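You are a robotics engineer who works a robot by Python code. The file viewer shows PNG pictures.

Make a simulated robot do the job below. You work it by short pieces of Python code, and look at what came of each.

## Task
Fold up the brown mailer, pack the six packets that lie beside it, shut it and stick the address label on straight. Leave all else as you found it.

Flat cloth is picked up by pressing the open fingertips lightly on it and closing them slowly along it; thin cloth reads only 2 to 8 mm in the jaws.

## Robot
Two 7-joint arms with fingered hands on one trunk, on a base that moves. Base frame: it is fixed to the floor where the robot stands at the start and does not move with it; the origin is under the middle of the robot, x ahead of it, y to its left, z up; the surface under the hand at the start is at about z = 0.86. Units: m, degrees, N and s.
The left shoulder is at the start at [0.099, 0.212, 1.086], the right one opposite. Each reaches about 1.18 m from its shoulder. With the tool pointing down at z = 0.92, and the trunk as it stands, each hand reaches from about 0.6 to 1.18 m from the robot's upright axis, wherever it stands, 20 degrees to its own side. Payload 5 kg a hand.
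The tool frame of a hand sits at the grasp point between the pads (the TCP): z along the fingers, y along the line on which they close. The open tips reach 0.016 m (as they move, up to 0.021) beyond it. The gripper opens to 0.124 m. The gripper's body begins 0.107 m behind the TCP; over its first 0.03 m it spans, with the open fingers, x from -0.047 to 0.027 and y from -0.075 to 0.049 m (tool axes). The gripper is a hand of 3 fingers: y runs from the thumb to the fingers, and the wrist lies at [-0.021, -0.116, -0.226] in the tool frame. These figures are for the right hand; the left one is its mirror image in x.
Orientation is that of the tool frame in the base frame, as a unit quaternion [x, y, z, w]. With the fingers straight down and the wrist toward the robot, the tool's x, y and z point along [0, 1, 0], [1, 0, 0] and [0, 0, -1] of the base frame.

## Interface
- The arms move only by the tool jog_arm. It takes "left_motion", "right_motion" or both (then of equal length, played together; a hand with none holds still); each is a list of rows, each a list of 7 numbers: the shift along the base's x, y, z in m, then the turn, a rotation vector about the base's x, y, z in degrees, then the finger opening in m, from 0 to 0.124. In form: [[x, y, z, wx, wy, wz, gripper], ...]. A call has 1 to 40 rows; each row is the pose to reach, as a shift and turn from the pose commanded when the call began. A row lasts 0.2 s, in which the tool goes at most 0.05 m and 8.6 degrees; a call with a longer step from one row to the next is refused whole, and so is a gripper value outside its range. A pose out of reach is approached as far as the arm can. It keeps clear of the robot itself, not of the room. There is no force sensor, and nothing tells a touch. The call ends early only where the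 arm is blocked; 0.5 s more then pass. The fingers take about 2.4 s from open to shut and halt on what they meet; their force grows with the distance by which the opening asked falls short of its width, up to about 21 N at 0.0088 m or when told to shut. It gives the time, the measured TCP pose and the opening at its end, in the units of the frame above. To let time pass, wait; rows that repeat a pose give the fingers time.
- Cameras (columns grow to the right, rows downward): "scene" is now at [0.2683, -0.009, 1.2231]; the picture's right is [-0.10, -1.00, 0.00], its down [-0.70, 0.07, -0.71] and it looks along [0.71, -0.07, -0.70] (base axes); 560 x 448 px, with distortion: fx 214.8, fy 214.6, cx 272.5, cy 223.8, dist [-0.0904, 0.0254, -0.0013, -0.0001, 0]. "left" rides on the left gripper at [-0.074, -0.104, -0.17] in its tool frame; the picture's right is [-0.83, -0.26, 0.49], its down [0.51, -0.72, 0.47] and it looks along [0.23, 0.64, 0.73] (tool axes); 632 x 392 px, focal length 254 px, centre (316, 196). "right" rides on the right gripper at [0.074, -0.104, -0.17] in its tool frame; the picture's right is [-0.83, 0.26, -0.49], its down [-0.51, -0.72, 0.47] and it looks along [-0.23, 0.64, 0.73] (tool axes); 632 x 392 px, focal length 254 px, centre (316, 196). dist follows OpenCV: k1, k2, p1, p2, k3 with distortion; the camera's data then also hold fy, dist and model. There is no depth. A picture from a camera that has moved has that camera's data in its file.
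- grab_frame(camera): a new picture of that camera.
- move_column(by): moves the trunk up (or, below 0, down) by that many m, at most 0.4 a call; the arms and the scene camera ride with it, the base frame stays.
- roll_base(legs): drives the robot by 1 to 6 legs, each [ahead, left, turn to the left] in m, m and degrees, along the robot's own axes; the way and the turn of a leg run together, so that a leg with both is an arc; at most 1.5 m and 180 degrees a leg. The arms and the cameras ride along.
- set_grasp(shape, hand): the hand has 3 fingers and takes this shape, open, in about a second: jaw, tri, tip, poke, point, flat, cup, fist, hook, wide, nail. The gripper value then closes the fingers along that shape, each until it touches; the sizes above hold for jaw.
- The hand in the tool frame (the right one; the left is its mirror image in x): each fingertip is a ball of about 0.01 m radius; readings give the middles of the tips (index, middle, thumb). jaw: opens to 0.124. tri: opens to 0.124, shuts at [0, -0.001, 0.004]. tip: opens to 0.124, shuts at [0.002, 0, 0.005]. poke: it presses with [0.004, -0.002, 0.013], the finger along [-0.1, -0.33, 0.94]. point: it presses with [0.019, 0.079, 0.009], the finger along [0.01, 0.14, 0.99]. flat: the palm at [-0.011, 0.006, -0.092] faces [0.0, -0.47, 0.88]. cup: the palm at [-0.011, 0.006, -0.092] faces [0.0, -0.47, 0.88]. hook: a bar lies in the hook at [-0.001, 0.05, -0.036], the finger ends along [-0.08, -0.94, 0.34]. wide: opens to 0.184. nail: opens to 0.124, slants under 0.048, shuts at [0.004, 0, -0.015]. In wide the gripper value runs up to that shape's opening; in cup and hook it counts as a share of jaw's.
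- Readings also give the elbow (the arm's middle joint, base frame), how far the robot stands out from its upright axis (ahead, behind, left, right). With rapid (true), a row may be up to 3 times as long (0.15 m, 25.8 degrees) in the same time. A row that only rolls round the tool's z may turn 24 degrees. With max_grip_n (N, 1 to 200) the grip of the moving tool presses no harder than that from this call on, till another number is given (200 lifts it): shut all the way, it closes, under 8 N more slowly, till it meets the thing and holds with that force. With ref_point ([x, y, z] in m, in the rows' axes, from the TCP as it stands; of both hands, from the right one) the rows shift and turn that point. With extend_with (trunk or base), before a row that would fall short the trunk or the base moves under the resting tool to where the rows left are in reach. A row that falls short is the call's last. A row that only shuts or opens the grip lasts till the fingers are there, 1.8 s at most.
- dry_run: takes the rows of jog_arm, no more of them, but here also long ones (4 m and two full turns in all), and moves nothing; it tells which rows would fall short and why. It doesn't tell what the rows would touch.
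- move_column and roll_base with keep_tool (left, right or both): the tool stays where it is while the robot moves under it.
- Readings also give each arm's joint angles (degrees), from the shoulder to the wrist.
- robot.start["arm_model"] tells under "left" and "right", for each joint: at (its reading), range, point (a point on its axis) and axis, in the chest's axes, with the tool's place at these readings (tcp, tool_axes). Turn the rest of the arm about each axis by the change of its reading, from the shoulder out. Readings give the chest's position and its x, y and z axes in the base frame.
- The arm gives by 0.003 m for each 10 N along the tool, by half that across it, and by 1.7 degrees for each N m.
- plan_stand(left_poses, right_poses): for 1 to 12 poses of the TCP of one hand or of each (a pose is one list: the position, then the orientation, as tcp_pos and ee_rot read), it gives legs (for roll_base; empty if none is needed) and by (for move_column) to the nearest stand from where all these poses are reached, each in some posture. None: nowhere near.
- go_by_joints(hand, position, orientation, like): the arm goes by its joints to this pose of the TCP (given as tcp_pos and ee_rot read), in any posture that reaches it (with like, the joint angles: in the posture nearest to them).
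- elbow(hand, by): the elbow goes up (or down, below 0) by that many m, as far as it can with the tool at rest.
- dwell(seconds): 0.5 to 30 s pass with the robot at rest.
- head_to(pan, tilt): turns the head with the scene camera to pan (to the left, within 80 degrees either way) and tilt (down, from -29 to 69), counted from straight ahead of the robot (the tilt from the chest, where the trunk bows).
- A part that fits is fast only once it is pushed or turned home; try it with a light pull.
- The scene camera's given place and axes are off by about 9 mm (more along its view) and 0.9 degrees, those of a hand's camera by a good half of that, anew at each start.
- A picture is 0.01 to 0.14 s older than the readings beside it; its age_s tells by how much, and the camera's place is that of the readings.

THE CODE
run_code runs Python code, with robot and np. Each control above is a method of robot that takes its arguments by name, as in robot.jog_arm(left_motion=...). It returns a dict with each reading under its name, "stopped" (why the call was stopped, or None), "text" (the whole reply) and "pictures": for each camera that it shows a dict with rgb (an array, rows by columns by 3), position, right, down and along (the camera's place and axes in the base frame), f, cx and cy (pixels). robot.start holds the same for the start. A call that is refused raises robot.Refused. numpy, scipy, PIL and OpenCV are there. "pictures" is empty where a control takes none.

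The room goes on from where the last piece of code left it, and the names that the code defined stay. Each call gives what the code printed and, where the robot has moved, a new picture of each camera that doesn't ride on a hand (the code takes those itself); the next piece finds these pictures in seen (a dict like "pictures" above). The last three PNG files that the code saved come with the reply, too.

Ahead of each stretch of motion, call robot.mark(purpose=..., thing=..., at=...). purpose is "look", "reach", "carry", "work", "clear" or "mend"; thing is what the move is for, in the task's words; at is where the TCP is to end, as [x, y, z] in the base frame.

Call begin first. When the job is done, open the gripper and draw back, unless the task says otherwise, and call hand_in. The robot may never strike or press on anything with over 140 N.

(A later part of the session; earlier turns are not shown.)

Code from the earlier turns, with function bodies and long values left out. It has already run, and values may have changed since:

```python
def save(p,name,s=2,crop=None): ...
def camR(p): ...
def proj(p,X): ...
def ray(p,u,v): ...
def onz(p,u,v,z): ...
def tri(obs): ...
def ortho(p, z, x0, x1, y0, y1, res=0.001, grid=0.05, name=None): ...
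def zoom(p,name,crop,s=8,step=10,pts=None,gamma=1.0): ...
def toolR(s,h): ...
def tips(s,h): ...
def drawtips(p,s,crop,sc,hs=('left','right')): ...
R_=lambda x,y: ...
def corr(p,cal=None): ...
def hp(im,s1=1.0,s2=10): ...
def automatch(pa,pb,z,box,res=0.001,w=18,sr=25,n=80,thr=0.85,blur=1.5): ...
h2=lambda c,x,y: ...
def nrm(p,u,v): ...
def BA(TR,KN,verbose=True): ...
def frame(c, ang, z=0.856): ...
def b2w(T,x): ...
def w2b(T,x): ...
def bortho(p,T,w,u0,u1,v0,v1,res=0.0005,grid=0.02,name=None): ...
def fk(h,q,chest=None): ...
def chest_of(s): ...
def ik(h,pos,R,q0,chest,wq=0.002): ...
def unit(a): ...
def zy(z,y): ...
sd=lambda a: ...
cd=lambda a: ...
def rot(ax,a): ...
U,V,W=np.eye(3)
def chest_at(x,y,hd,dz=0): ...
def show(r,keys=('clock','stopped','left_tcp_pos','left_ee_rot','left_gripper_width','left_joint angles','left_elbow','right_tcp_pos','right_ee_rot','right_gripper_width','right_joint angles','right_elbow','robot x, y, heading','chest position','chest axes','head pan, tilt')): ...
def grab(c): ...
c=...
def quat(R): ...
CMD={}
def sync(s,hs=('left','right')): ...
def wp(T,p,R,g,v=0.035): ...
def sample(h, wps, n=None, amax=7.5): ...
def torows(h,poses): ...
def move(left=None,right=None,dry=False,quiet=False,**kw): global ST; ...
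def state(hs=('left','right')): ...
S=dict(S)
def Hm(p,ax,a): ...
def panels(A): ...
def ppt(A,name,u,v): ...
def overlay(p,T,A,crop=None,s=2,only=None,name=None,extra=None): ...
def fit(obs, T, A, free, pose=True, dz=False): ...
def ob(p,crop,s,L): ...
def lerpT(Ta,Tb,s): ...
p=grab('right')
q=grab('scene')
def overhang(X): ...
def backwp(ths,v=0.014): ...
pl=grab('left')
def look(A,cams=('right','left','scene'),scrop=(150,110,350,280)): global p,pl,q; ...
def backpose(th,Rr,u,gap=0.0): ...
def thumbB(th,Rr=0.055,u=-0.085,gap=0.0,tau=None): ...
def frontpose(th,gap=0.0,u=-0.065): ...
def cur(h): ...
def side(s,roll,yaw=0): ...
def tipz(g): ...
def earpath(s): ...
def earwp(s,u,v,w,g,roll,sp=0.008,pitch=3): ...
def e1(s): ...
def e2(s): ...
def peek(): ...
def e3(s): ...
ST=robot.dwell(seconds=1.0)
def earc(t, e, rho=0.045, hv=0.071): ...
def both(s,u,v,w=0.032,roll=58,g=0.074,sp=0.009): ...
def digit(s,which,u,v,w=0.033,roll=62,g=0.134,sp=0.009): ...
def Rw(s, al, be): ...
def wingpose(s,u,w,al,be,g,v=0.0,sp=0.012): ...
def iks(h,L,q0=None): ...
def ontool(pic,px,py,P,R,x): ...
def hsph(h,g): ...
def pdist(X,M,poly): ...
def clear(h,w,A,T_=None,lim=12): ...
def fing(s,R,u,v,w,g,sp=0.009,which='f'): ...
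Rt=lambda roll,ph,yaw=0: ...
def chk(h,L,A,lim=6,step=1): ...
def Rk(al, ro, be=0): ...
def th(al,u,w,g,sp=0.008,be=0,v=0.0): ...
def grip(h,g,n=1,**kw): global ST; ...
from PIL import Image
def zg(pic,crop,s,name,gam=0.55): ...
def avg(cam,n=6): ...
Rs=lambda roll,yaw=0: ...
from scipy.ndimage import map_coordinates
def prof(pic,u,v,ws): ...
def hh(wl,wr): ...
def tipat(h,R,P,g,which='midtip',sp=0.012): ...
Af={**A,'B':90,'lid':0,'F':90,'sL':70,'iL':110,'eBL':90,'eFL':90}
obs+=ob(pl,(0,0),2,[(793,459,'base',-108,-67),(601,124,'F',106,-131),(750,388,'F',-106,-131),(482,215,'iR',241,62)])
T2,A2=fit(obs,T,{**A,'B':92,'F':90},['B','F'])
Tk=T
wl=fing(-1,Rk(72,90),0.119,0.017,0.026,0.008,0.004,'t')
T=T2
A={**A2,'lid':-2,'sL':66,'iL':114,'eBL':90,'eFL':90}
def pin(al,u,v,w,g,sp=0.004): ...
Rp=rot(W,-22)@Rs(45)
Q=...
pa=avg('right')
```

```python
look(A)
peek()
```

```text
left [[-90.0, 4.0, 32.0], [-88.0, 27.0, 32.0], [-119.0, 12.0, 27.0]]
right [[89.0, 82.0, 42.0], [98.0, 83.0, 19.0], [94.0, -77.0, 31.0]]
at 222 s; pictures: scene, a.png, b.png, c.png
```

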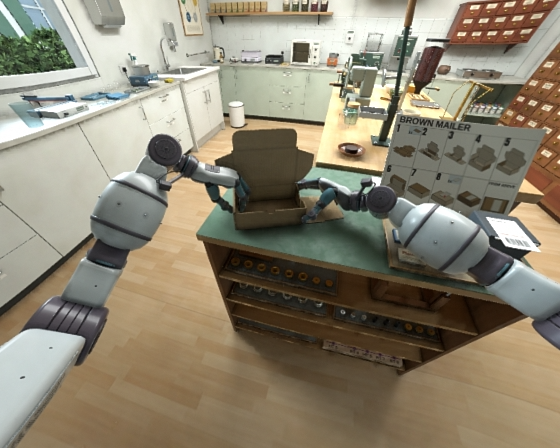

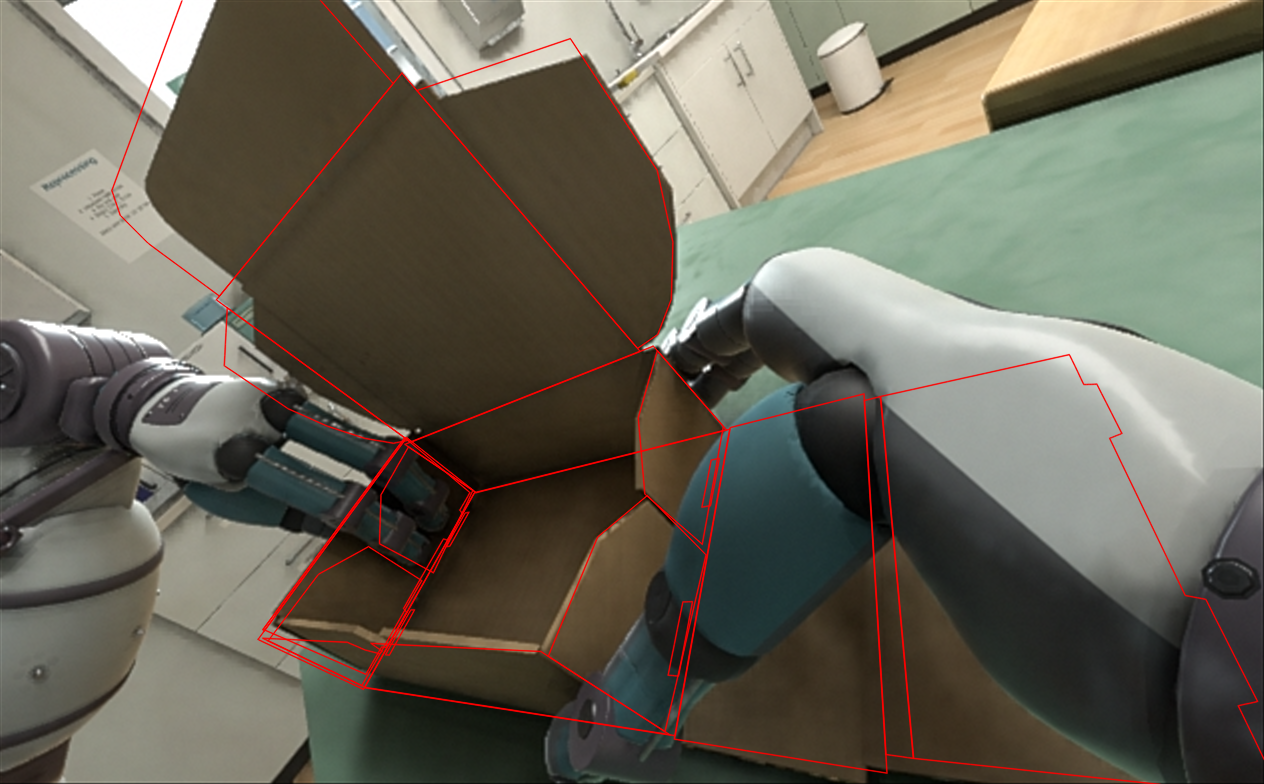

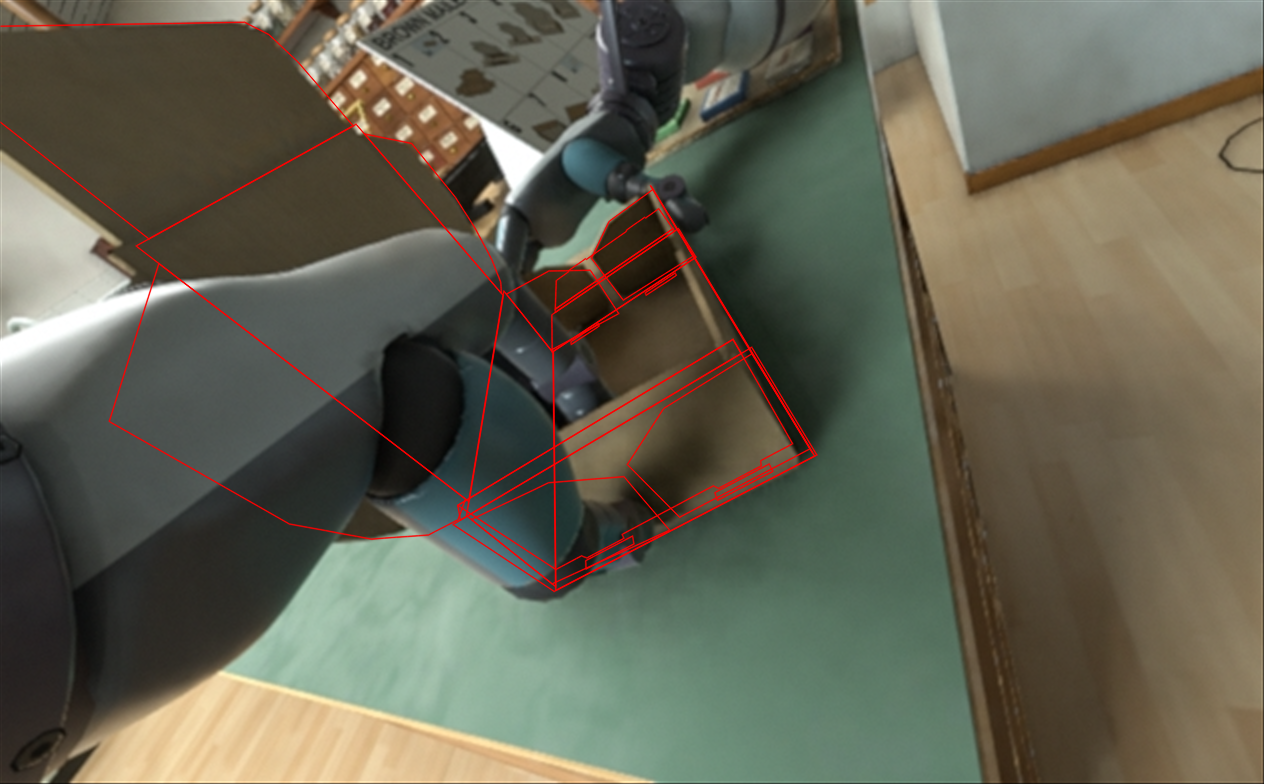

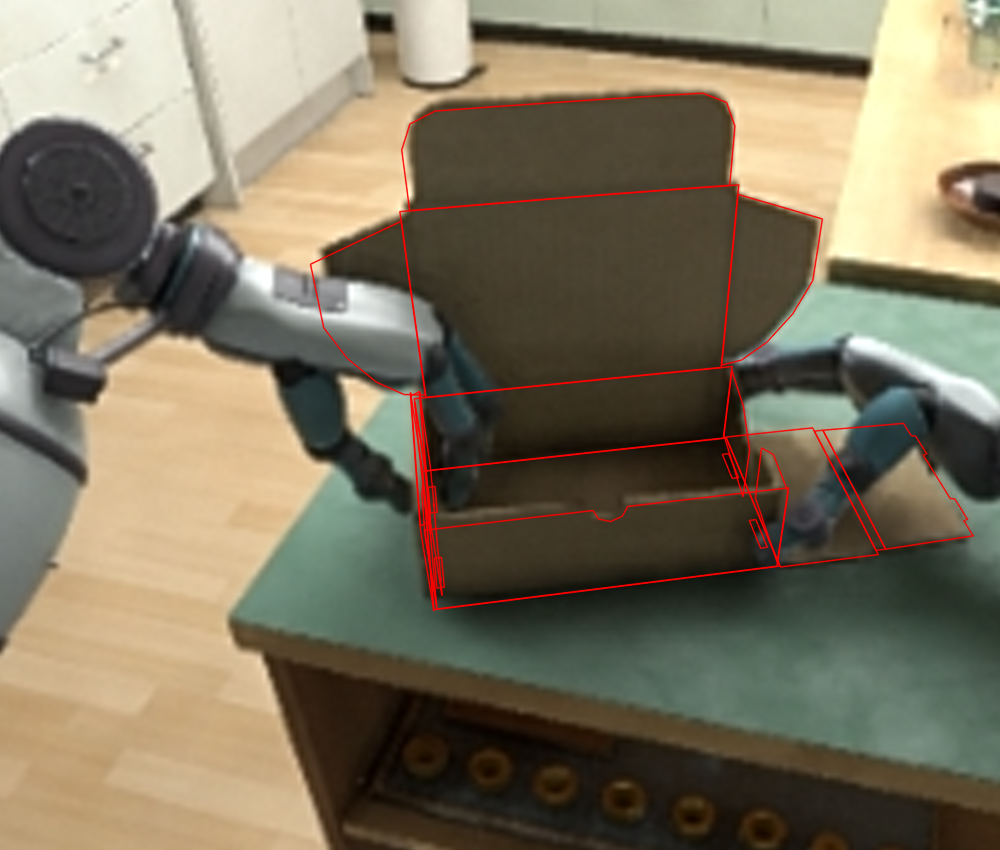

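```python
obs=ob(p,(0,0),2,[(275,623,'F',-106,-131),(541,651,'F',106,-131),(655,346,'B',106,131),(866,779,'oR',173,-68),(371,673,'base',-108,-67)])
obs+=ob(q,(150,110),5,[(430,596,'base',-108,-67),(779,486,'F',106,-131),(422,516,'F',-106,-131),(727,362,'B',106,131)])
obs+=ob(pl,(0,0),2,[(799,462,'base',-108,-67),(651,188,'F',106,-131),(737,355,'F',-106,-131)])
T,A=fit(obs,T,A,['B','F']);state(['left'])
Rp=rot(W,-27)@Rs(46)
c0,R0=cur('right')
Q=[wp(T,c0+[0.007,0,0.001],R0,0.165,0.004),wp(T,[0.137,0.003,0.033],Rs(66),0.160,0.015),wp(T,[0.142,-0.05,0.045],Rs(62),0.125,0.02),wp(T,[0.127,-0.068,0.10],rot(W,-8)@Rs(55),0.09,0.025),wp(T,[-0.04,-0.075,0.11],rot(W,-24)@Rs(47),0.035,0.03),tipat('right',Rp,[-0.102,-0.047,0.088],0.03,sp=0.015)]
chk('right',Q,A,lim=8);print([hh(CMD['left'],w) for w in Q[-2:]])
robot.mark(purpose='reach',thing='mailer: top of the left wall',at=Q[-1][0].tolist())
move(right=Q)
look(A)
```

```text
pose [698.3 247.6  20.9 859.5] {'B': 95.6, 'F': 89.7} res [-2.2, 0.9, -2.4, -0.3, 0.7, -0.1, 6.5, -0.3, -0.4, 0.3, -0.0, 1.0, 1.2, 0.3, -0.4, 1.3, 1.6, 1.0, 0.5, 2.3, -0.3, -1.0, -2.2, 2.5]
left t 221.8 tcp(box) [-105.8    5.9   31.6] err [-0.6 -0.1 -0.3] [0.3 0.2 0.1] w 0.0166 q [75.7, 24.3, -27.1, 90.2, 82.1, -86.5, -46.8] elb [0.224, 0.5632, 0.8868]
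   tips(box) [[-90.0, -1.3, 30.4], [-90.1, 20.8, 32.2], [-120.9, 5.0, 26.0]] tool [[-0.0077, 0.0149, 0.0048], [0.0144, 0.0159, 0.0034], [-0.0005, -0.016, 0.0018]]
0 [93.  6. 31.] {'F': ('th2', -3), 'eFR': ('th2', -3)}
1 [96.  6. 32.] {'F': ('th2', 3), 'eFR': ('th2', 3)}
[('idx0', 'idxtip', 42), ('idx0', 'idx1', 10)]
right t 227.0 tcp(box) [-119.   -66.2  103.4] err [ 0.9 -0.6  1.3] [ 0.1  0.3 -0.1] w 0.0295 q [81.2, 32.5, -57.8, 128.0, 17.8, -82.1, 112.1] elb [0.4823, -0.2359, 0.9249]
   tips(box) [[-117.4, -40.6, 106.1], [-100.4, -47.2, 91.1], [-133.2, -87.5, 100.1]] tool [[0.0085, 0.0236, 0.0061], [-0.0149, 0.025, 0.0034], [0.0002, -0.0255, 0.0038]]
at 227 s; pictures: scene, a.png, b.png, c.png
```

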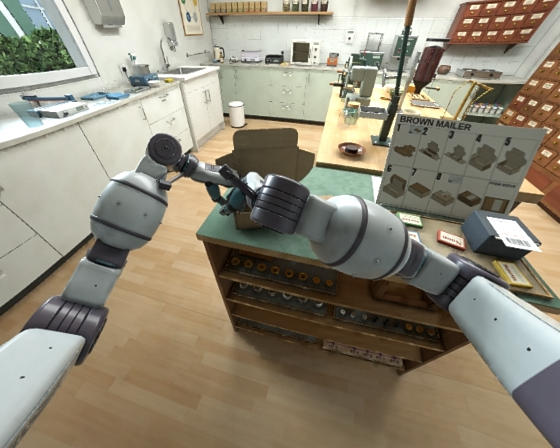

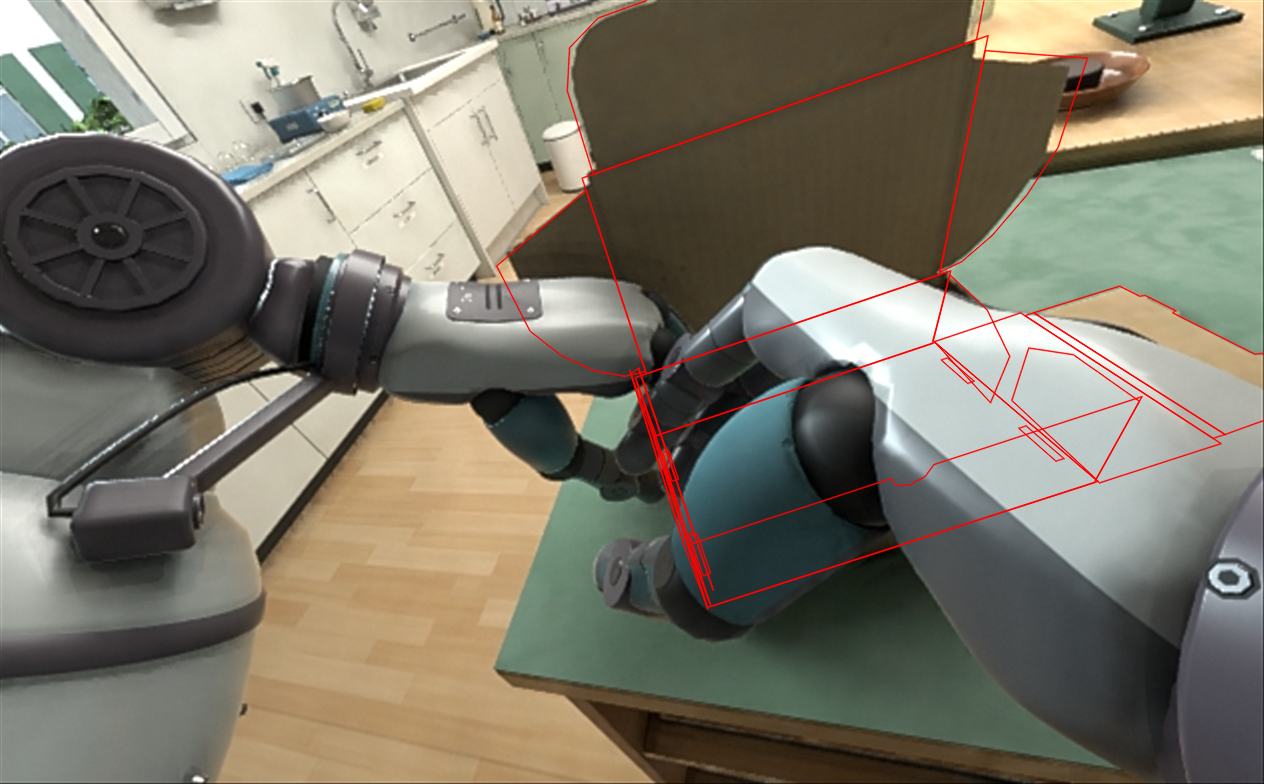

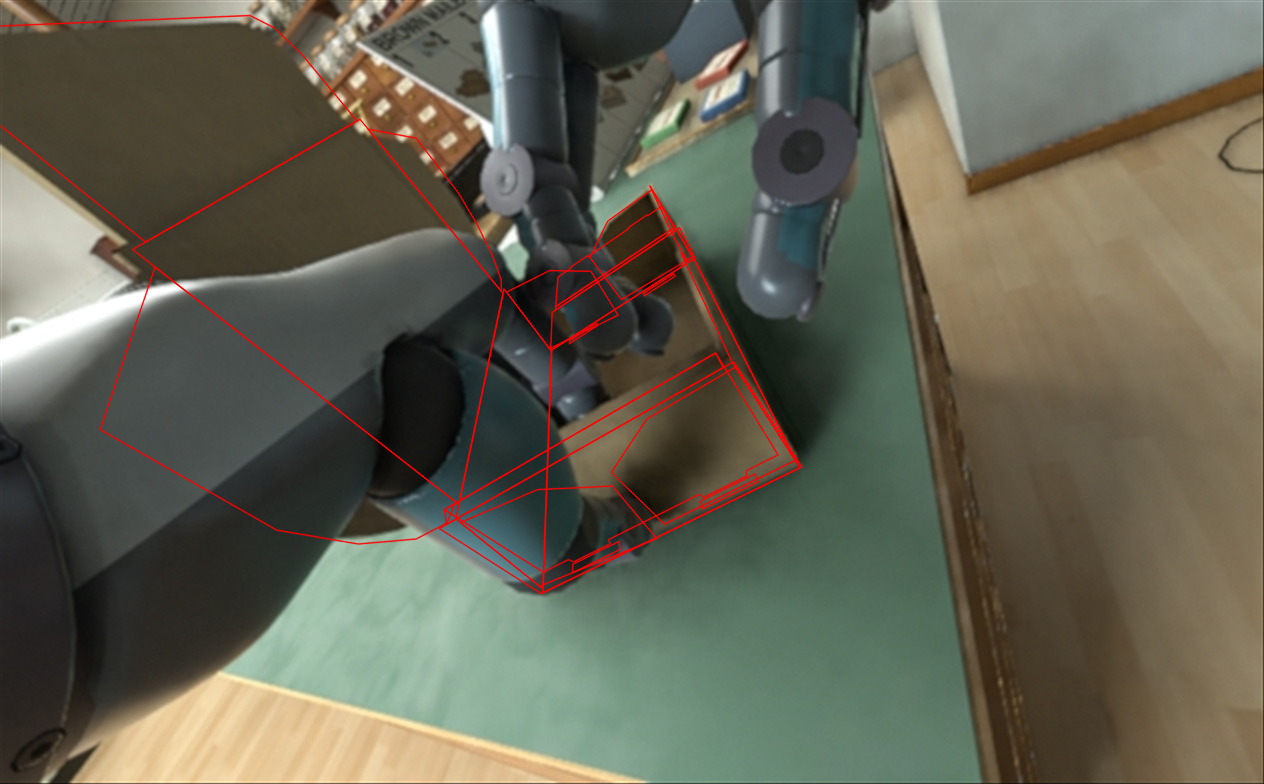

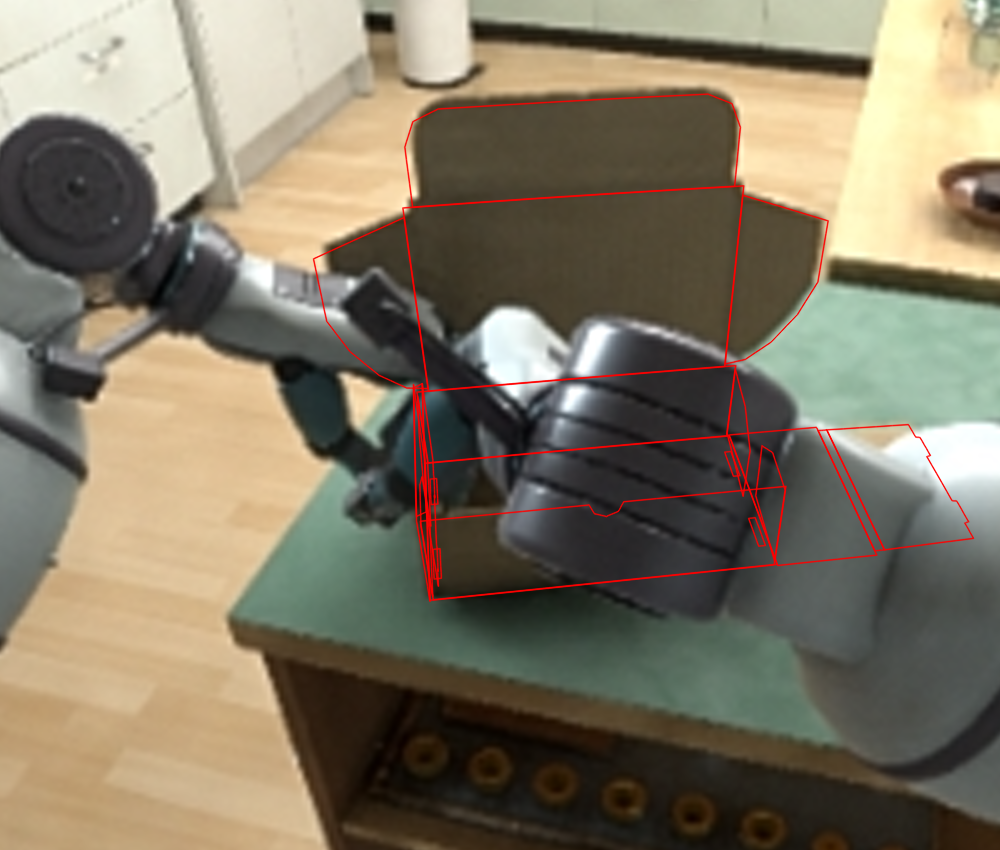

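```python
pb0=avg('left')
Q=[tipat('right',Rp,[-0.103,-0.047,0.080],0.03,sp=0.005),tipat('right',Rp,[-0.103,-0.047,0.0715],0.03,sp=0.002)]
robot.mark(purpose='work',thing='mailer: press the left wall tabs home',at=Q[-1][0].tolist())
r=move(right=Q);print([k for k in r if k not in S]);state(['left'])
pb=avg('left');zg(pb0,(270,130,420,270),7,'a.png');zg(pb,(270,130,420,270),7,'b.png')
```

```text
right t 228.8 tcp(box) [-119.3  -67.    91.8] err [ 1.6 -1.4  6.2] [0.9 0.1 0.1] w 0.0301 q [79.9, 32.5, -58.3, 127.7, 15.8, -80.7, 111.9] elb [0.4748, -0.2371, 0.914]
   tips(box) [[-116.9, -41.9, 95.4], [-102.2, -49.4, 78.4], [-133.3, -88.3, 88.1]] tool [[0.0081, 0.0236, 0.005], [-0.0155, 0.0227, 0.0047], [0.0002, -0.0255, 0.0038]]
[]
left t 228.8 tcp(box) [-105.6    6.2   30.5] err [-0.4  0.1 -1.4] [0.3 0.2 0. ] w 0.01 q [75.8, 24.2, -27.1, 90.3, 82.1, -86.5, -46.7] elb [0.2257, 0.5611, 0.886]
   tips(box) [[-93.0, -2.1, 29.1], [-91.2, 22.7, 30.0], [-117.6, 7.6, 24.4]] tool [[-0.0087, 0.0117, 0.0043], [0.0161, 0.0144, 0.0041], [0.0018, -0.013, 0.0031]]
at 229 s; pictures: scene, a.png, b.png
```

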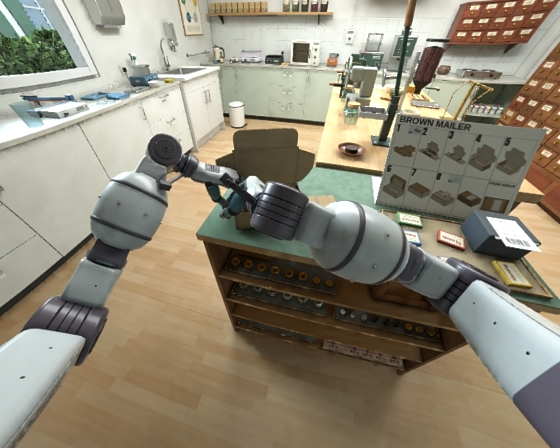

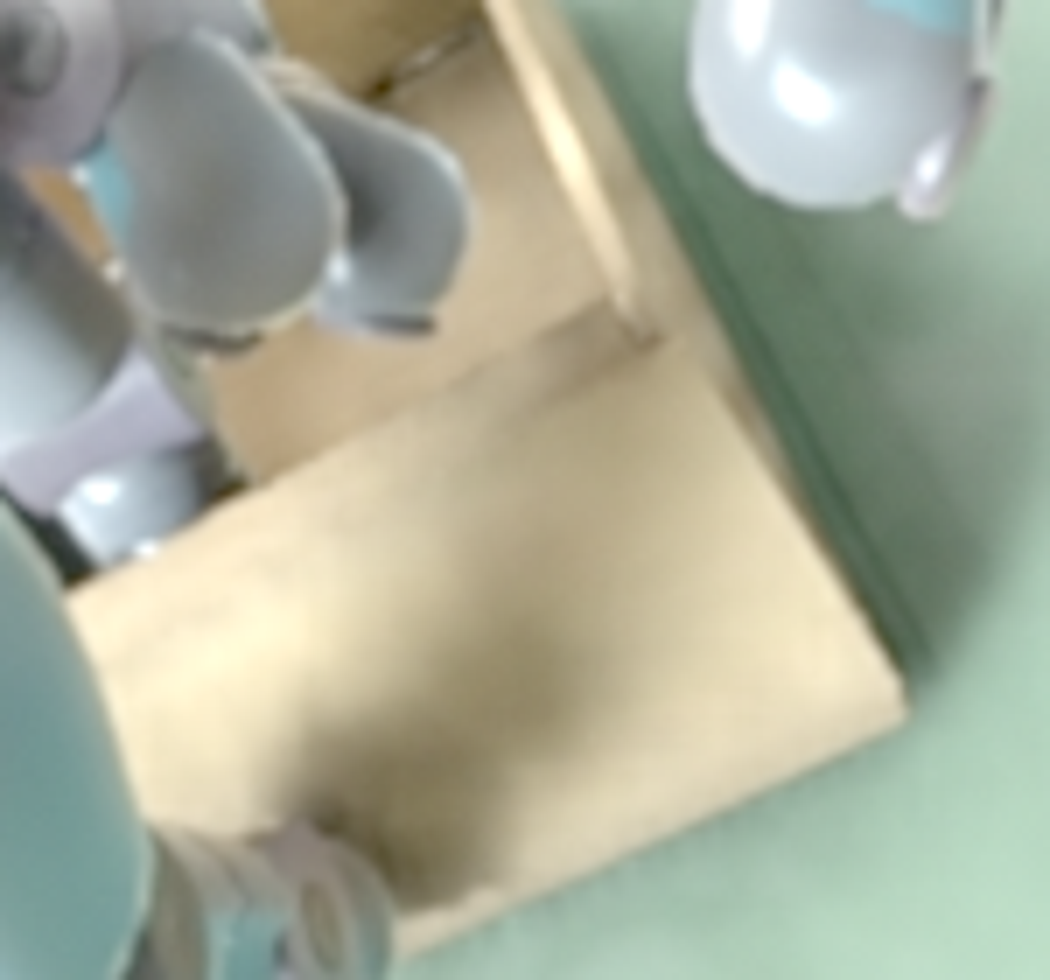

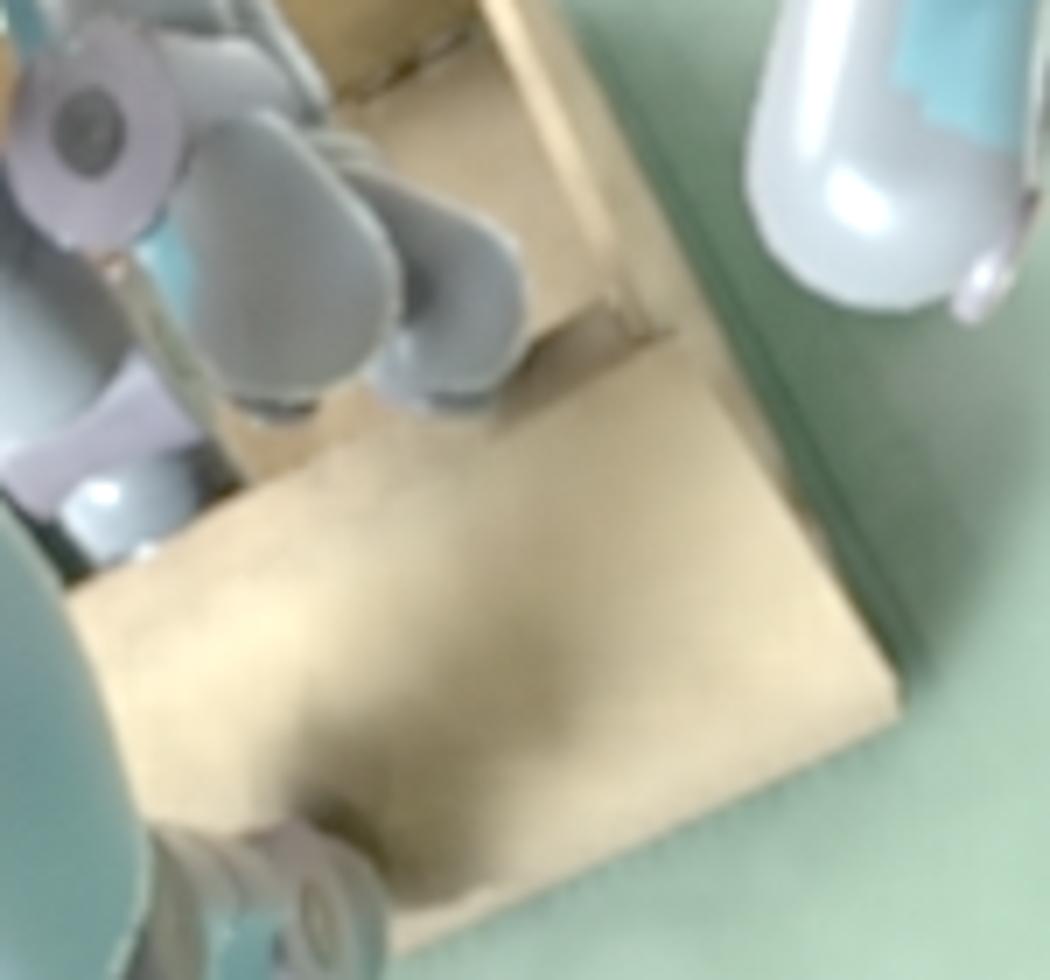

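```python
ref=corr(pb);print((w2b(T,ref['position'])*1000).round(1),(w2b(T,corr(pb0)['position'])*1000).round(1))
ims=[]
for pic in (pb0,pb):
    vv,ww=np.meshgrid(np.arange(0,-80,-0.125),np.arange(85,-10,-0.125))
    X=np.stack([np.full_like(vv,-108),vv,ww],-1).reshape(-1,3)/1000
    P=np.array(proj(ref,b2w(T,X)));im=np.stack([map_coordinates(pic['rgb'][...,c],[P[:,1],P[:,0]],order=3) for c in range(3)],-1).reshape(*vv.shape,3)
    ims.append(im)
    for c0_,c1_ in ((150,230),(450,480)):
        pr=im[:,c0_:c1_].mean((1,2));d=np.gradient(pr);idx=[i for i in range(2,len(d)-2) if abs(d[i])>0.45 and abs(d[i])>=np.abs(d[max(0,i-6):i+7]).max()]
        print([(round(ww[i,0],1),round(d[i],1)) for i in idx])
im=np.hstack(ims);im=(((im-40)/130).clip(0,1)*255).astype('uint8');Image.fromarray(im).save('a.png')
```

```text
[-247.5  -80.7  172.7] [-246.8  -79.4  173.5]
[(np.float64(78.8), np.float64(-0.6)), (np.float64(76.4), np.float64(4.7)), (np.float64(43.2), np.float64(-0.5)), (np.float64(1.8), np.float64(-1.0))]
[(np.float64(75.5), np.float64(-0.9)), (np.float64(1.0), np.float64(-1.7))]
[(np.float64(76.5), np.float64(4.7)), (np.float64(43.2), np.float64(-0.6)), (np.float64(2.5), np.float64(-1.0))]
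[(np.float64(76.9), np.float64(1.0)), (np.float64(74.8), np.float64(-3.0)), (np.float64(72.0), np.float64(0.5)), (np.float64(67.1), np.float64(1.2)), (np.float64(1.9), np.float64(-1.4))]
at 229 s; pictures: a.png
```

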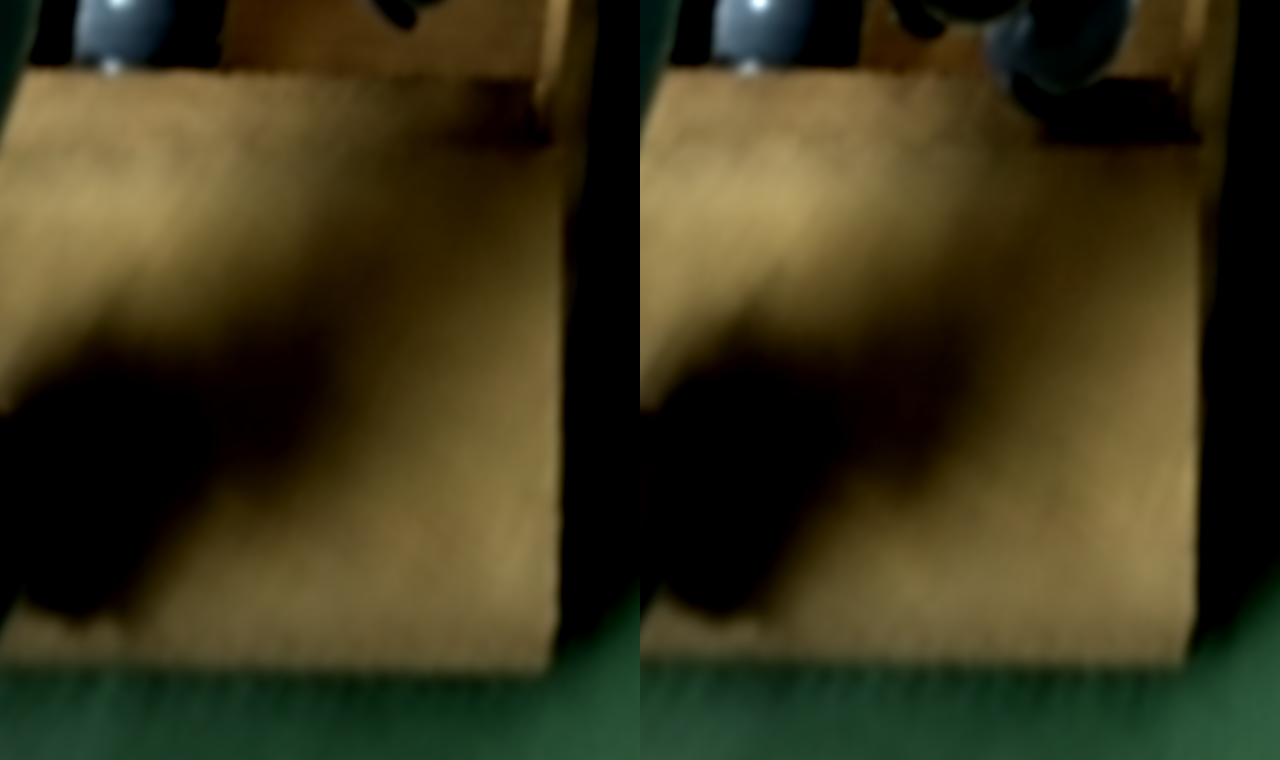

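```python
robot.mark(purpose='work',thing='mailer: press the left wall tabs home',at=Q[-1][0].tolist())
move(right=[tipat('right',Rp,[-0.103,-0.047,0.083],0.03,sp=0.006)],quiet=True)
grip('left',0.016)
pb1=avg('left',3)
move(right=[tipat('right',Rp,[-0.104,-0.047,0.0735],0.03,sp=0.003)]);state(['left'])
pb2=avg('left',3)
def strip(pics,name='a.png'):
    ims=[]
    for pic in pics:
        ref=corr(pic)
        vv,ww=np.meshgrid(np.arange(0,-80,-0.2),np.arange(90,-10,-0.2))
        X=np.stack([np.full_like(vv,-108),vv,ww],-1).reshape(-1,3)/1000
        P=np.array(proj(ref,b2w(T,X)));im=np.stack([map_coordinates(pic['rgb'][...,c],[P[:,1],P[:,0]],order=3) for c in range(3)],-1).reshape(*vv.shape,3)
        ims.append(im)
        for c0_,c1_ in ((95,140),(282,300)):
            pr=im[:,c0_:c1_].mean((1,2));d=np.gradient(pr);idx=[i for i in range(2,len(d)-2) if abs(d[i])>0.7 and abs(d[i])>=np.abs(d[max(0,i-5):i+6]).max()]
            print([(float(round(ww[i,0],1)),float(round(d[i],1))) for i in idx],end=' | ')
        print()
    im=np.hstack(ims);Image.fromarray((((im-25)/150).clip(0,1)**0.8*255).astype('uint8')).save(name)
strip([pb,pb1,pb2])
```

```text
left t 231.5 tcp(box) [-105.5    5.9   31. ] err [-0.3 -0.1 -0.9] [0.4 0.1 0. ] w 0.0199 q [75.9, 24.2, -27.0, 90.4, 82.1, -86.5, -46.6] elb [0.2279, 0.5609, 0.8868]
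   tips(box) [[-86.5, -3.0, 30.5], [-86.4, 21.1, 31.8], [-122.3, 5.6, 23.6]] tool [[-0.0095, 0.0181, 0.0049], [0.0146, 0.0192, 0.004], [0.0002, -0.0181, 0.0031]]
right t 233.2 tcp(box) [-120.5  -65.5   92. ] err [1.4 0.1 4.4] [0.6 0.2 0.1] w 0.0319 q [80.2, 32.5, -58.4, 127.7, 16.2, -80.9, 112.1] elb [0.4764, -0.2381, 0.9198]
   tips(box) [[-118.1, -40.4, 95.4], [-102.3, -46.5, 79.5], [-134.6, -86.9, 88.4]] tool [[0.0081, 0.0236, 0.005], [-0.0151, 0.0247, 0.0038], [0.0002, -0.0255, 0.0038]]
left t 233.2 tcp(box) [-105.4    5.4   31. ] err [-0.1 -0.6 -0.9] [0.4 0.2 0. ] w 0.014 q [75.8, 24.2, -27.1, 90.3, 82.1, -86.5, -46.7] elb [0.2269, 0.5604, 0.886]
   tips(box) [[-87.4, -3.3, 30.1], [-87.2, 20.6, 30.6], [-120.5, 4.9, 23.2]] tool [[-0.0093, 0.017, 0.005], [0.0146, 0.018, 0.0049], [-0.0001, -0.0166, 0.004]]
[(85.2, -2.3), (76.6, 7.7), (43.4, -0.9), (2.6, -1.6)] | [(74.8, -4.9), (72.0, 0.7), (67.2, 2.0), (2.0, -2.3)] | 
[(88.0, -2.0), (78.4, 8.1), (44.8, -0.8), (42.4, -0.8), (13.0, 0.8), (4.0, -1.6)] | [(79.8, 2.1), (77.4, -6.1), (73.6, 0.7), (68.4, 1.3), (3.6, -2.6)] | 
[(89.4, -1.4), (80.6, -0.9), (76.0, 6.9), (2.2, -0.8)] | [(79.0, 1.5), (74.8, -6.8), (71.6, 0.8), (66.6, 1.4), (1.6, -2.1)] |
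at 233 s; pictures: scene, a.png
```

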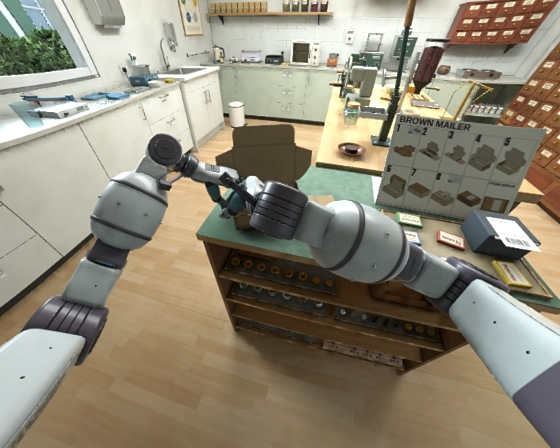

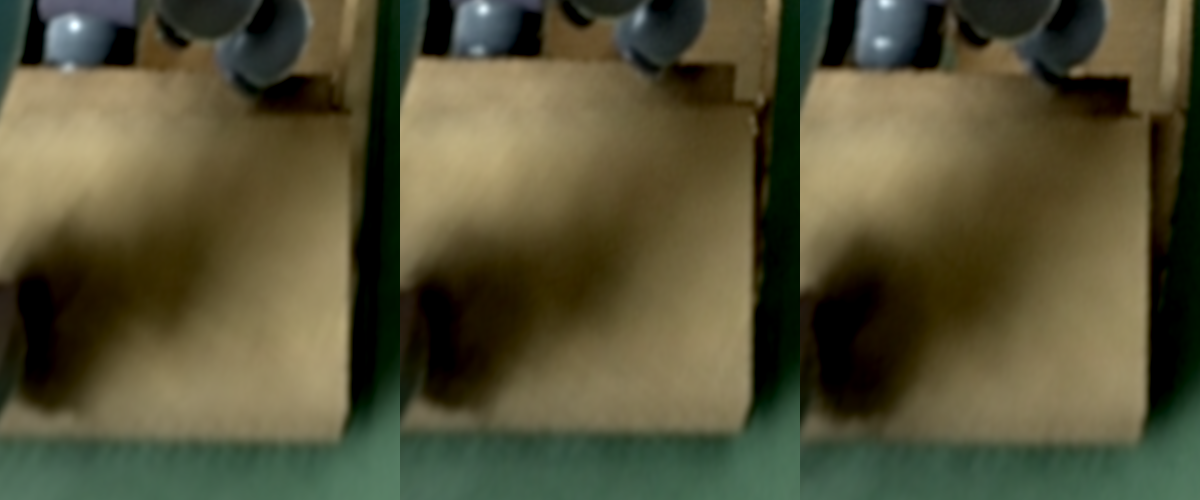

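```python
grip('left',0.0,max_grip_n=200);state(['right'])
pb3=avg('left',3)
grip('left',0.028)
robot.mark(purpose='clear',thing='mailer: left wall',at=b2w(T,[0.03,-0.06,0.115]).tolist())
Q=[tipat('right',Rp,[-0.102,-0.047,0.092],0.03,sp=0.008),wp(T,[-0.04,-0.07,0.115],rot(W,-20)@Rs(48),0.03,0.025),wp(T,[0.06,-0.06,0.115],rot(W,-10)@Rs(55),0.03,0.03)]
move(right=Q);state(['left'])
pb4=avg('left',3);strip([pb2,pb3,pb4],'c.png')
pa=avg('right');overlay(pa,T,A,name='a.png')
c=proj(corr(pa),b2w(T,[-0.1,0,0.02])).astype(int);zg(pa,(c[0]-70,c[1]-60,c[0]+70,c[1]+60),8,'b.png',0.5)
```

```text
left t 234.3 tcp(box) [-105.8    5.6   30.7] err [-0.5 -0.5 -1.2] [0.4 0.2 0. ] w 0.0098 q [75.8, 24.2, -27.1, 90.3, 82.1, -86.5, -46.7] elb [0.2269, 0.5604, 0.886]
   tips(box) [[-93.0, -3.2, 29.0], [-92.2, 21.6, 29.9], [-117.3, 5.0, 25.9]] tool [[-0.0092, 0.0117, 0.0046], [0.0156, 0.0134, 0.0042], [-0.0002, -0.0124, 0.0019]]
right t 234.3 tcp(box) [-121.1  -65.6   91.9] err [ 0.8 -0.   4.3] [0.6 0.1 0.2] w 0.0309 q [80.2, 32.5, -58.5, 127.7, 16.2, -80.9, 112.0] elb [0.4812, -0.2352, 0.9205]
   tips(box) [[-118.7, -40.5, 95.3], [-103.9, -47.3, 77.8], [-135.2, -87.0, 88.3]] tool [[0.0081, 0.0236, 0.005], [-0.0159, 0.0235, 0.0053], [0.0002, -0.0255, 0.0038]]
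left t 236.1 tcp(box) [-104.6    4.7   31.4] err [ 0.7 -1.3 -0.5] [0.4 0.1 0. ] w 0.0314 q [75.8, 24.2, -27.0, 90.4, 82.1, -86.5, -46.7] elb [0.2269, 0.5604, 0.886]
   tips(box) [[-78.9, -3.6, 31.6], [-77.9, 21.6, 33.0], [-127.5, 3.6, 22.0]] tool [[-0.0091, 0.0247, 0.0059], [0.0161, 0.0268, 0.0051], [-0.0004, -0.0245, 0.0036]]
right t 238.7 tcp(box) [ 62.2 -60.8 116.7] err [ 2.2 -0.8  1.7] [-0.1  0.   0.1] w 0.031 q [76.3, 61.8, -49.6, 122.9, 54.3, -37.6, 86.1] elb [0.4028, -0.447, 1.0205]
   tips(box) [[57.7, -36.1, 121.3], [72.0, -37.0, 101.5], [54.7, -85.2, 113.8]] tool [[0.0081, 0.0236, 0.005], [-0.0163, 0.0246, 0.0047], [0.0002, -0.0255, 0.0038]]
left t 238.7 tcp(box) [-105.     6.5   31.3] err [ 0.3  0.5 -0.6] [0.2 0.1 0.1] w 0.0276 q [75.7, 24.2, -27.1, 90.3, 82.1, -86.4, -46.7] elb [0.2253, 0.5593, 0.8908]
   tips(box) [[-81.3, -0.6, 31.7], [-81.9, 22.5, 32.8], [-126.0, 5.9, 22.3]] tool [[-0.0079, 0.0228, 0.0052], [0.0152, 0.0232, 0.0043], [0.0, -0.0226, 0.0037]]
[(89.4, -1.4), (80.6, -0.9), (76.0, 6.9), (2.2, -0.8)] | [(79.0, 1.5), (74.8, -6.8), (71.6, 0.8), (66.6, 1.4), (1.6, -2.1)] | 
[(86.6, -2.1), (82.8, -0.9), (77.4, 7.3), (57.6, -0.7), (53.2, -0.8), (49.4, -0.7), (47.2, -0.7), (4.4, -1.8)] | [(77.8, 2.0), (75.2, -5.4), (68.0, 2.5), (3.2, -2.1)] | 
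[(71.4, 7.1), (60.6, -1.2)] | [(71.0, -2.6), (-5.8, -2.1)] | 
Traceback (most recent call last):
  File "code108", line 8, in <module>
    pa=avg('right');overlay(pa,T,A,name='a.png')
                    ~~~~~~~^^^^^^^^^^^^^^^^^^^^^
  File "code17", line 35, in overlay
    if name: Image.fromarray(o).save(name)
             ~~~~~~~~~~~~~~~^^^
TypeError: Cannot handle this data type: (1, 1, 3), <f8
at 239 s; pictures: scene, c.png
```

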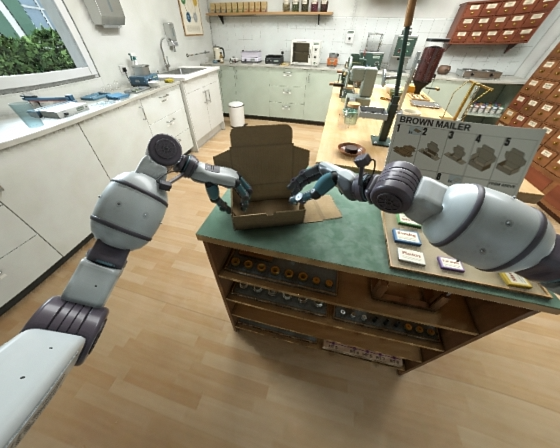

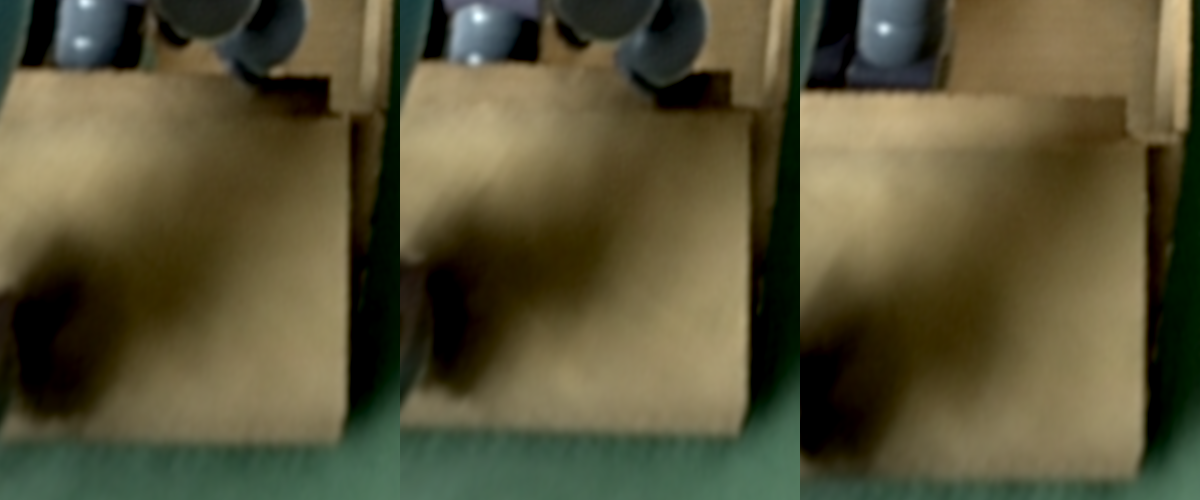

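```python
look(A,cams=('right','left'))
c=proj(corr(pa),b2w(T,[-0.1,0,0.02])).astype(int);zg(pa,(c[0]-70,c[1]-60,c[0]+70,c[1]+60),8,'c.png',0.5)
```

```text
at 239 s; pictures: a.png, b.png, c.png
```

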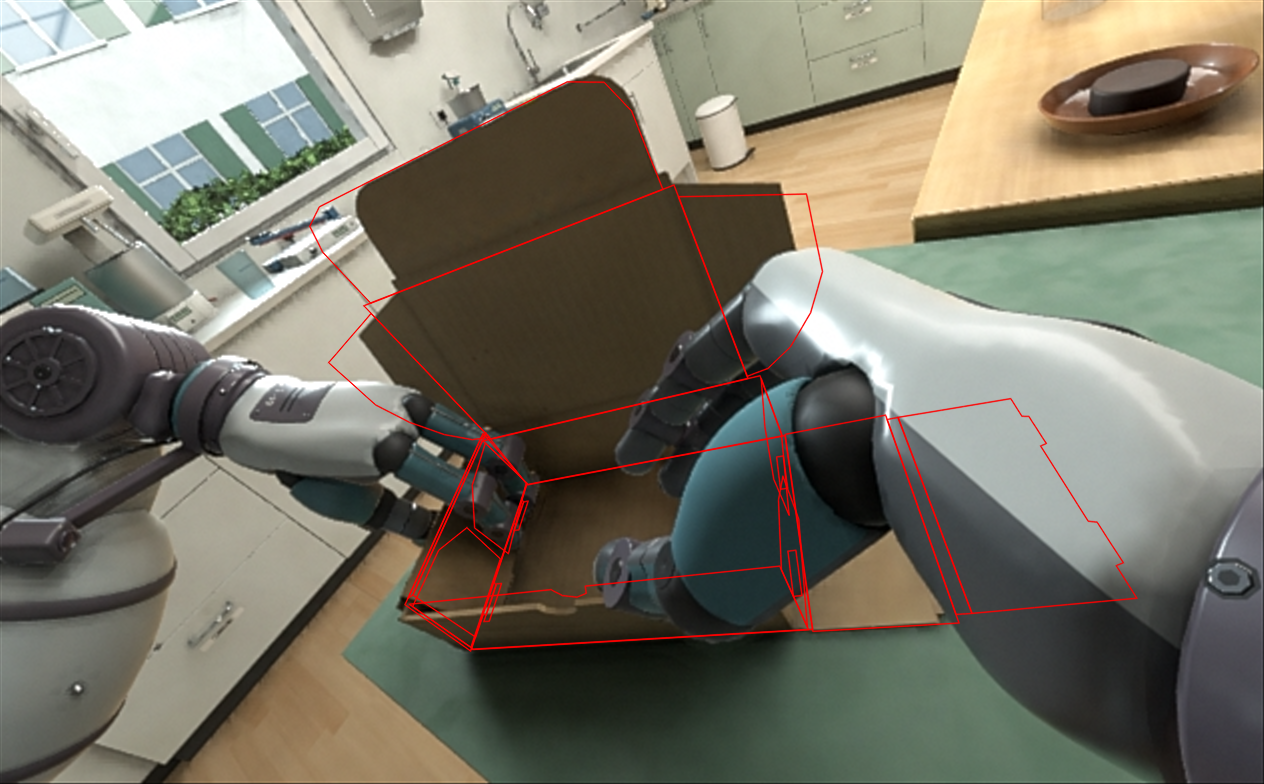

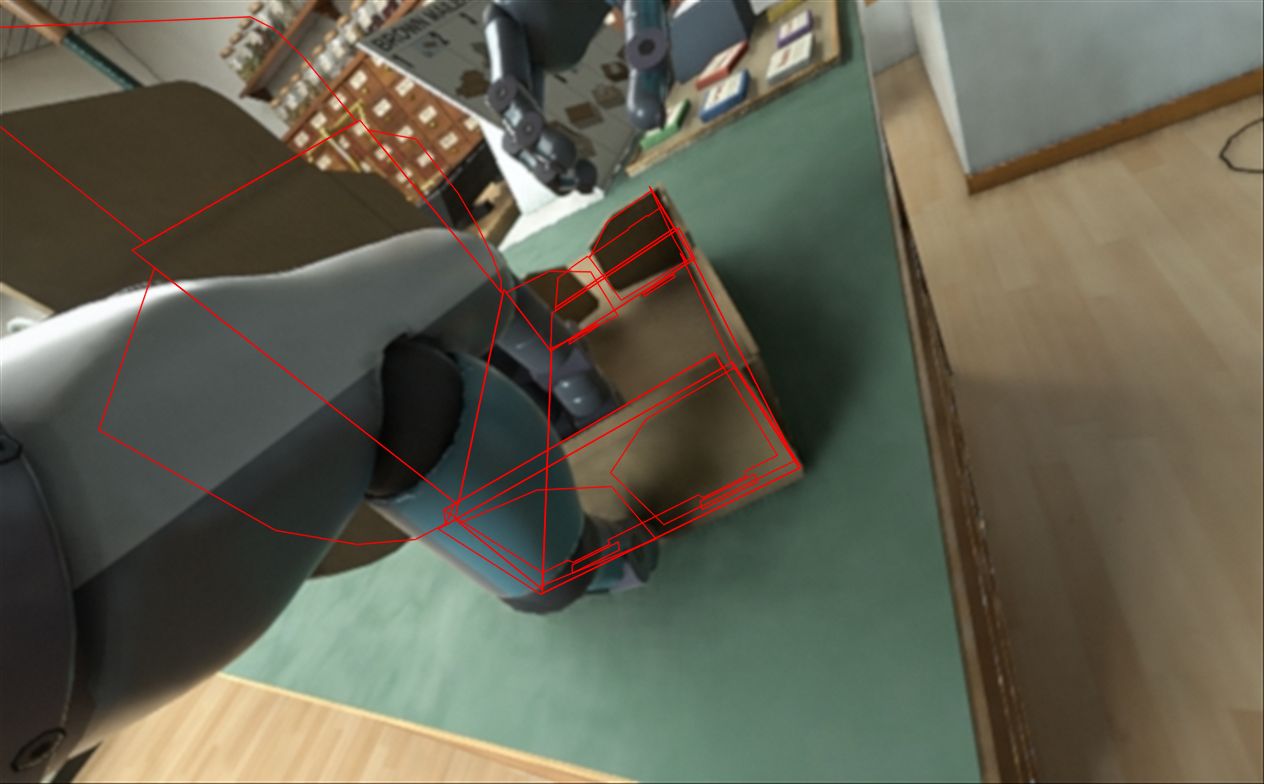

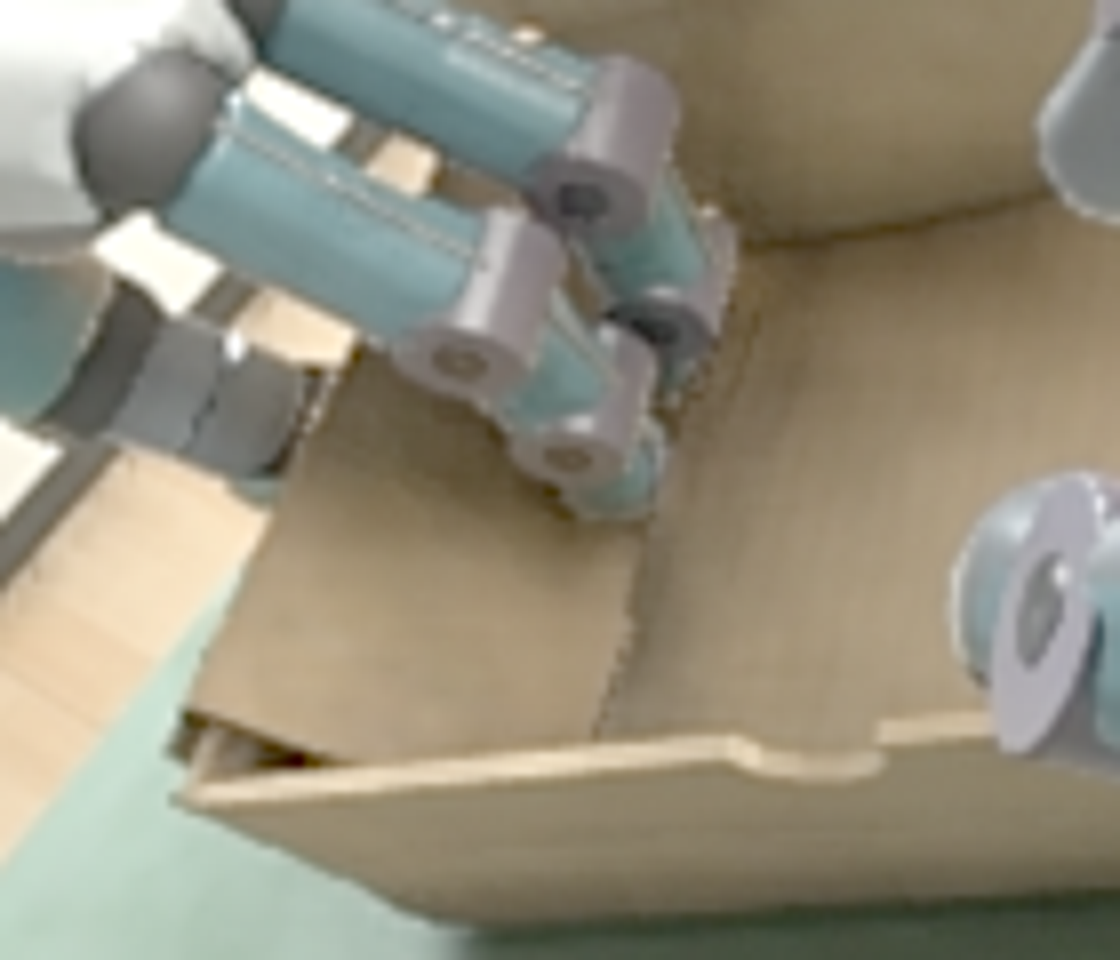

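```python
def grip(h,g,n=1,**kw):
    global ST
    r=robot.jog_arm(**{h+'_motion':[[0,0,0,0,0,0,g]]*n},**kw);ST=r;CMD[h][2]=g
    ex={k:r[k] for k in r if k not in S and k!='pictures'}
    if r['stopped'] or ex: print('STOPPED/extra',r['stopped'],ex)
    state([h]);return r
robot.mark(purpose='mend',thing='mailer: pinch the left wall again',at=CMD['left'][0].tolist())
grip('left',0.0,max_grip_n=8)
peek()
look({**A,'B':82,'F':83})
pa=avg('right');c=proj(corr(pa),b2w(T,[-0.1,0,0.02])).astype(int);zg(pa,(c[0]-70,c[1]-60,c[0]+70,c[1]+60),8,'c.png',0.5)
```

```text
left t 239.7 tcp(box) [-105.     6.6   31.3] err [ 0.2  0.6 -0.6] [0.3 0.2 0.1] w 0.0238 q [75.7, 24.2, -27.1, 90.3, 82.1, -86.4, -46.7] elb [0.2253, 0.5593, 0.8908]
   tips(box) [[-85.9, -0.8, 31.9], [-85.3, 22.4, 32.2], [-119.4, 6.8, 25.8]] tool [[-0.008, 0.0185, 0.0039], [0.0152, 0.0199, 0.004], [0.0007, -0.0152, 0.0019]]
left [[-87.0, -1.0, 33.0], [-85.0, 22.0, 33.0], [-120.0, 5.0, 27.0]]
right [[57.0, -35.0, 121.0], [70.0, -36.0, 101.0], [54.0, -85.0, 113.0]]
at 240 s; pictures: scene, a.png, b.png, c.png
```

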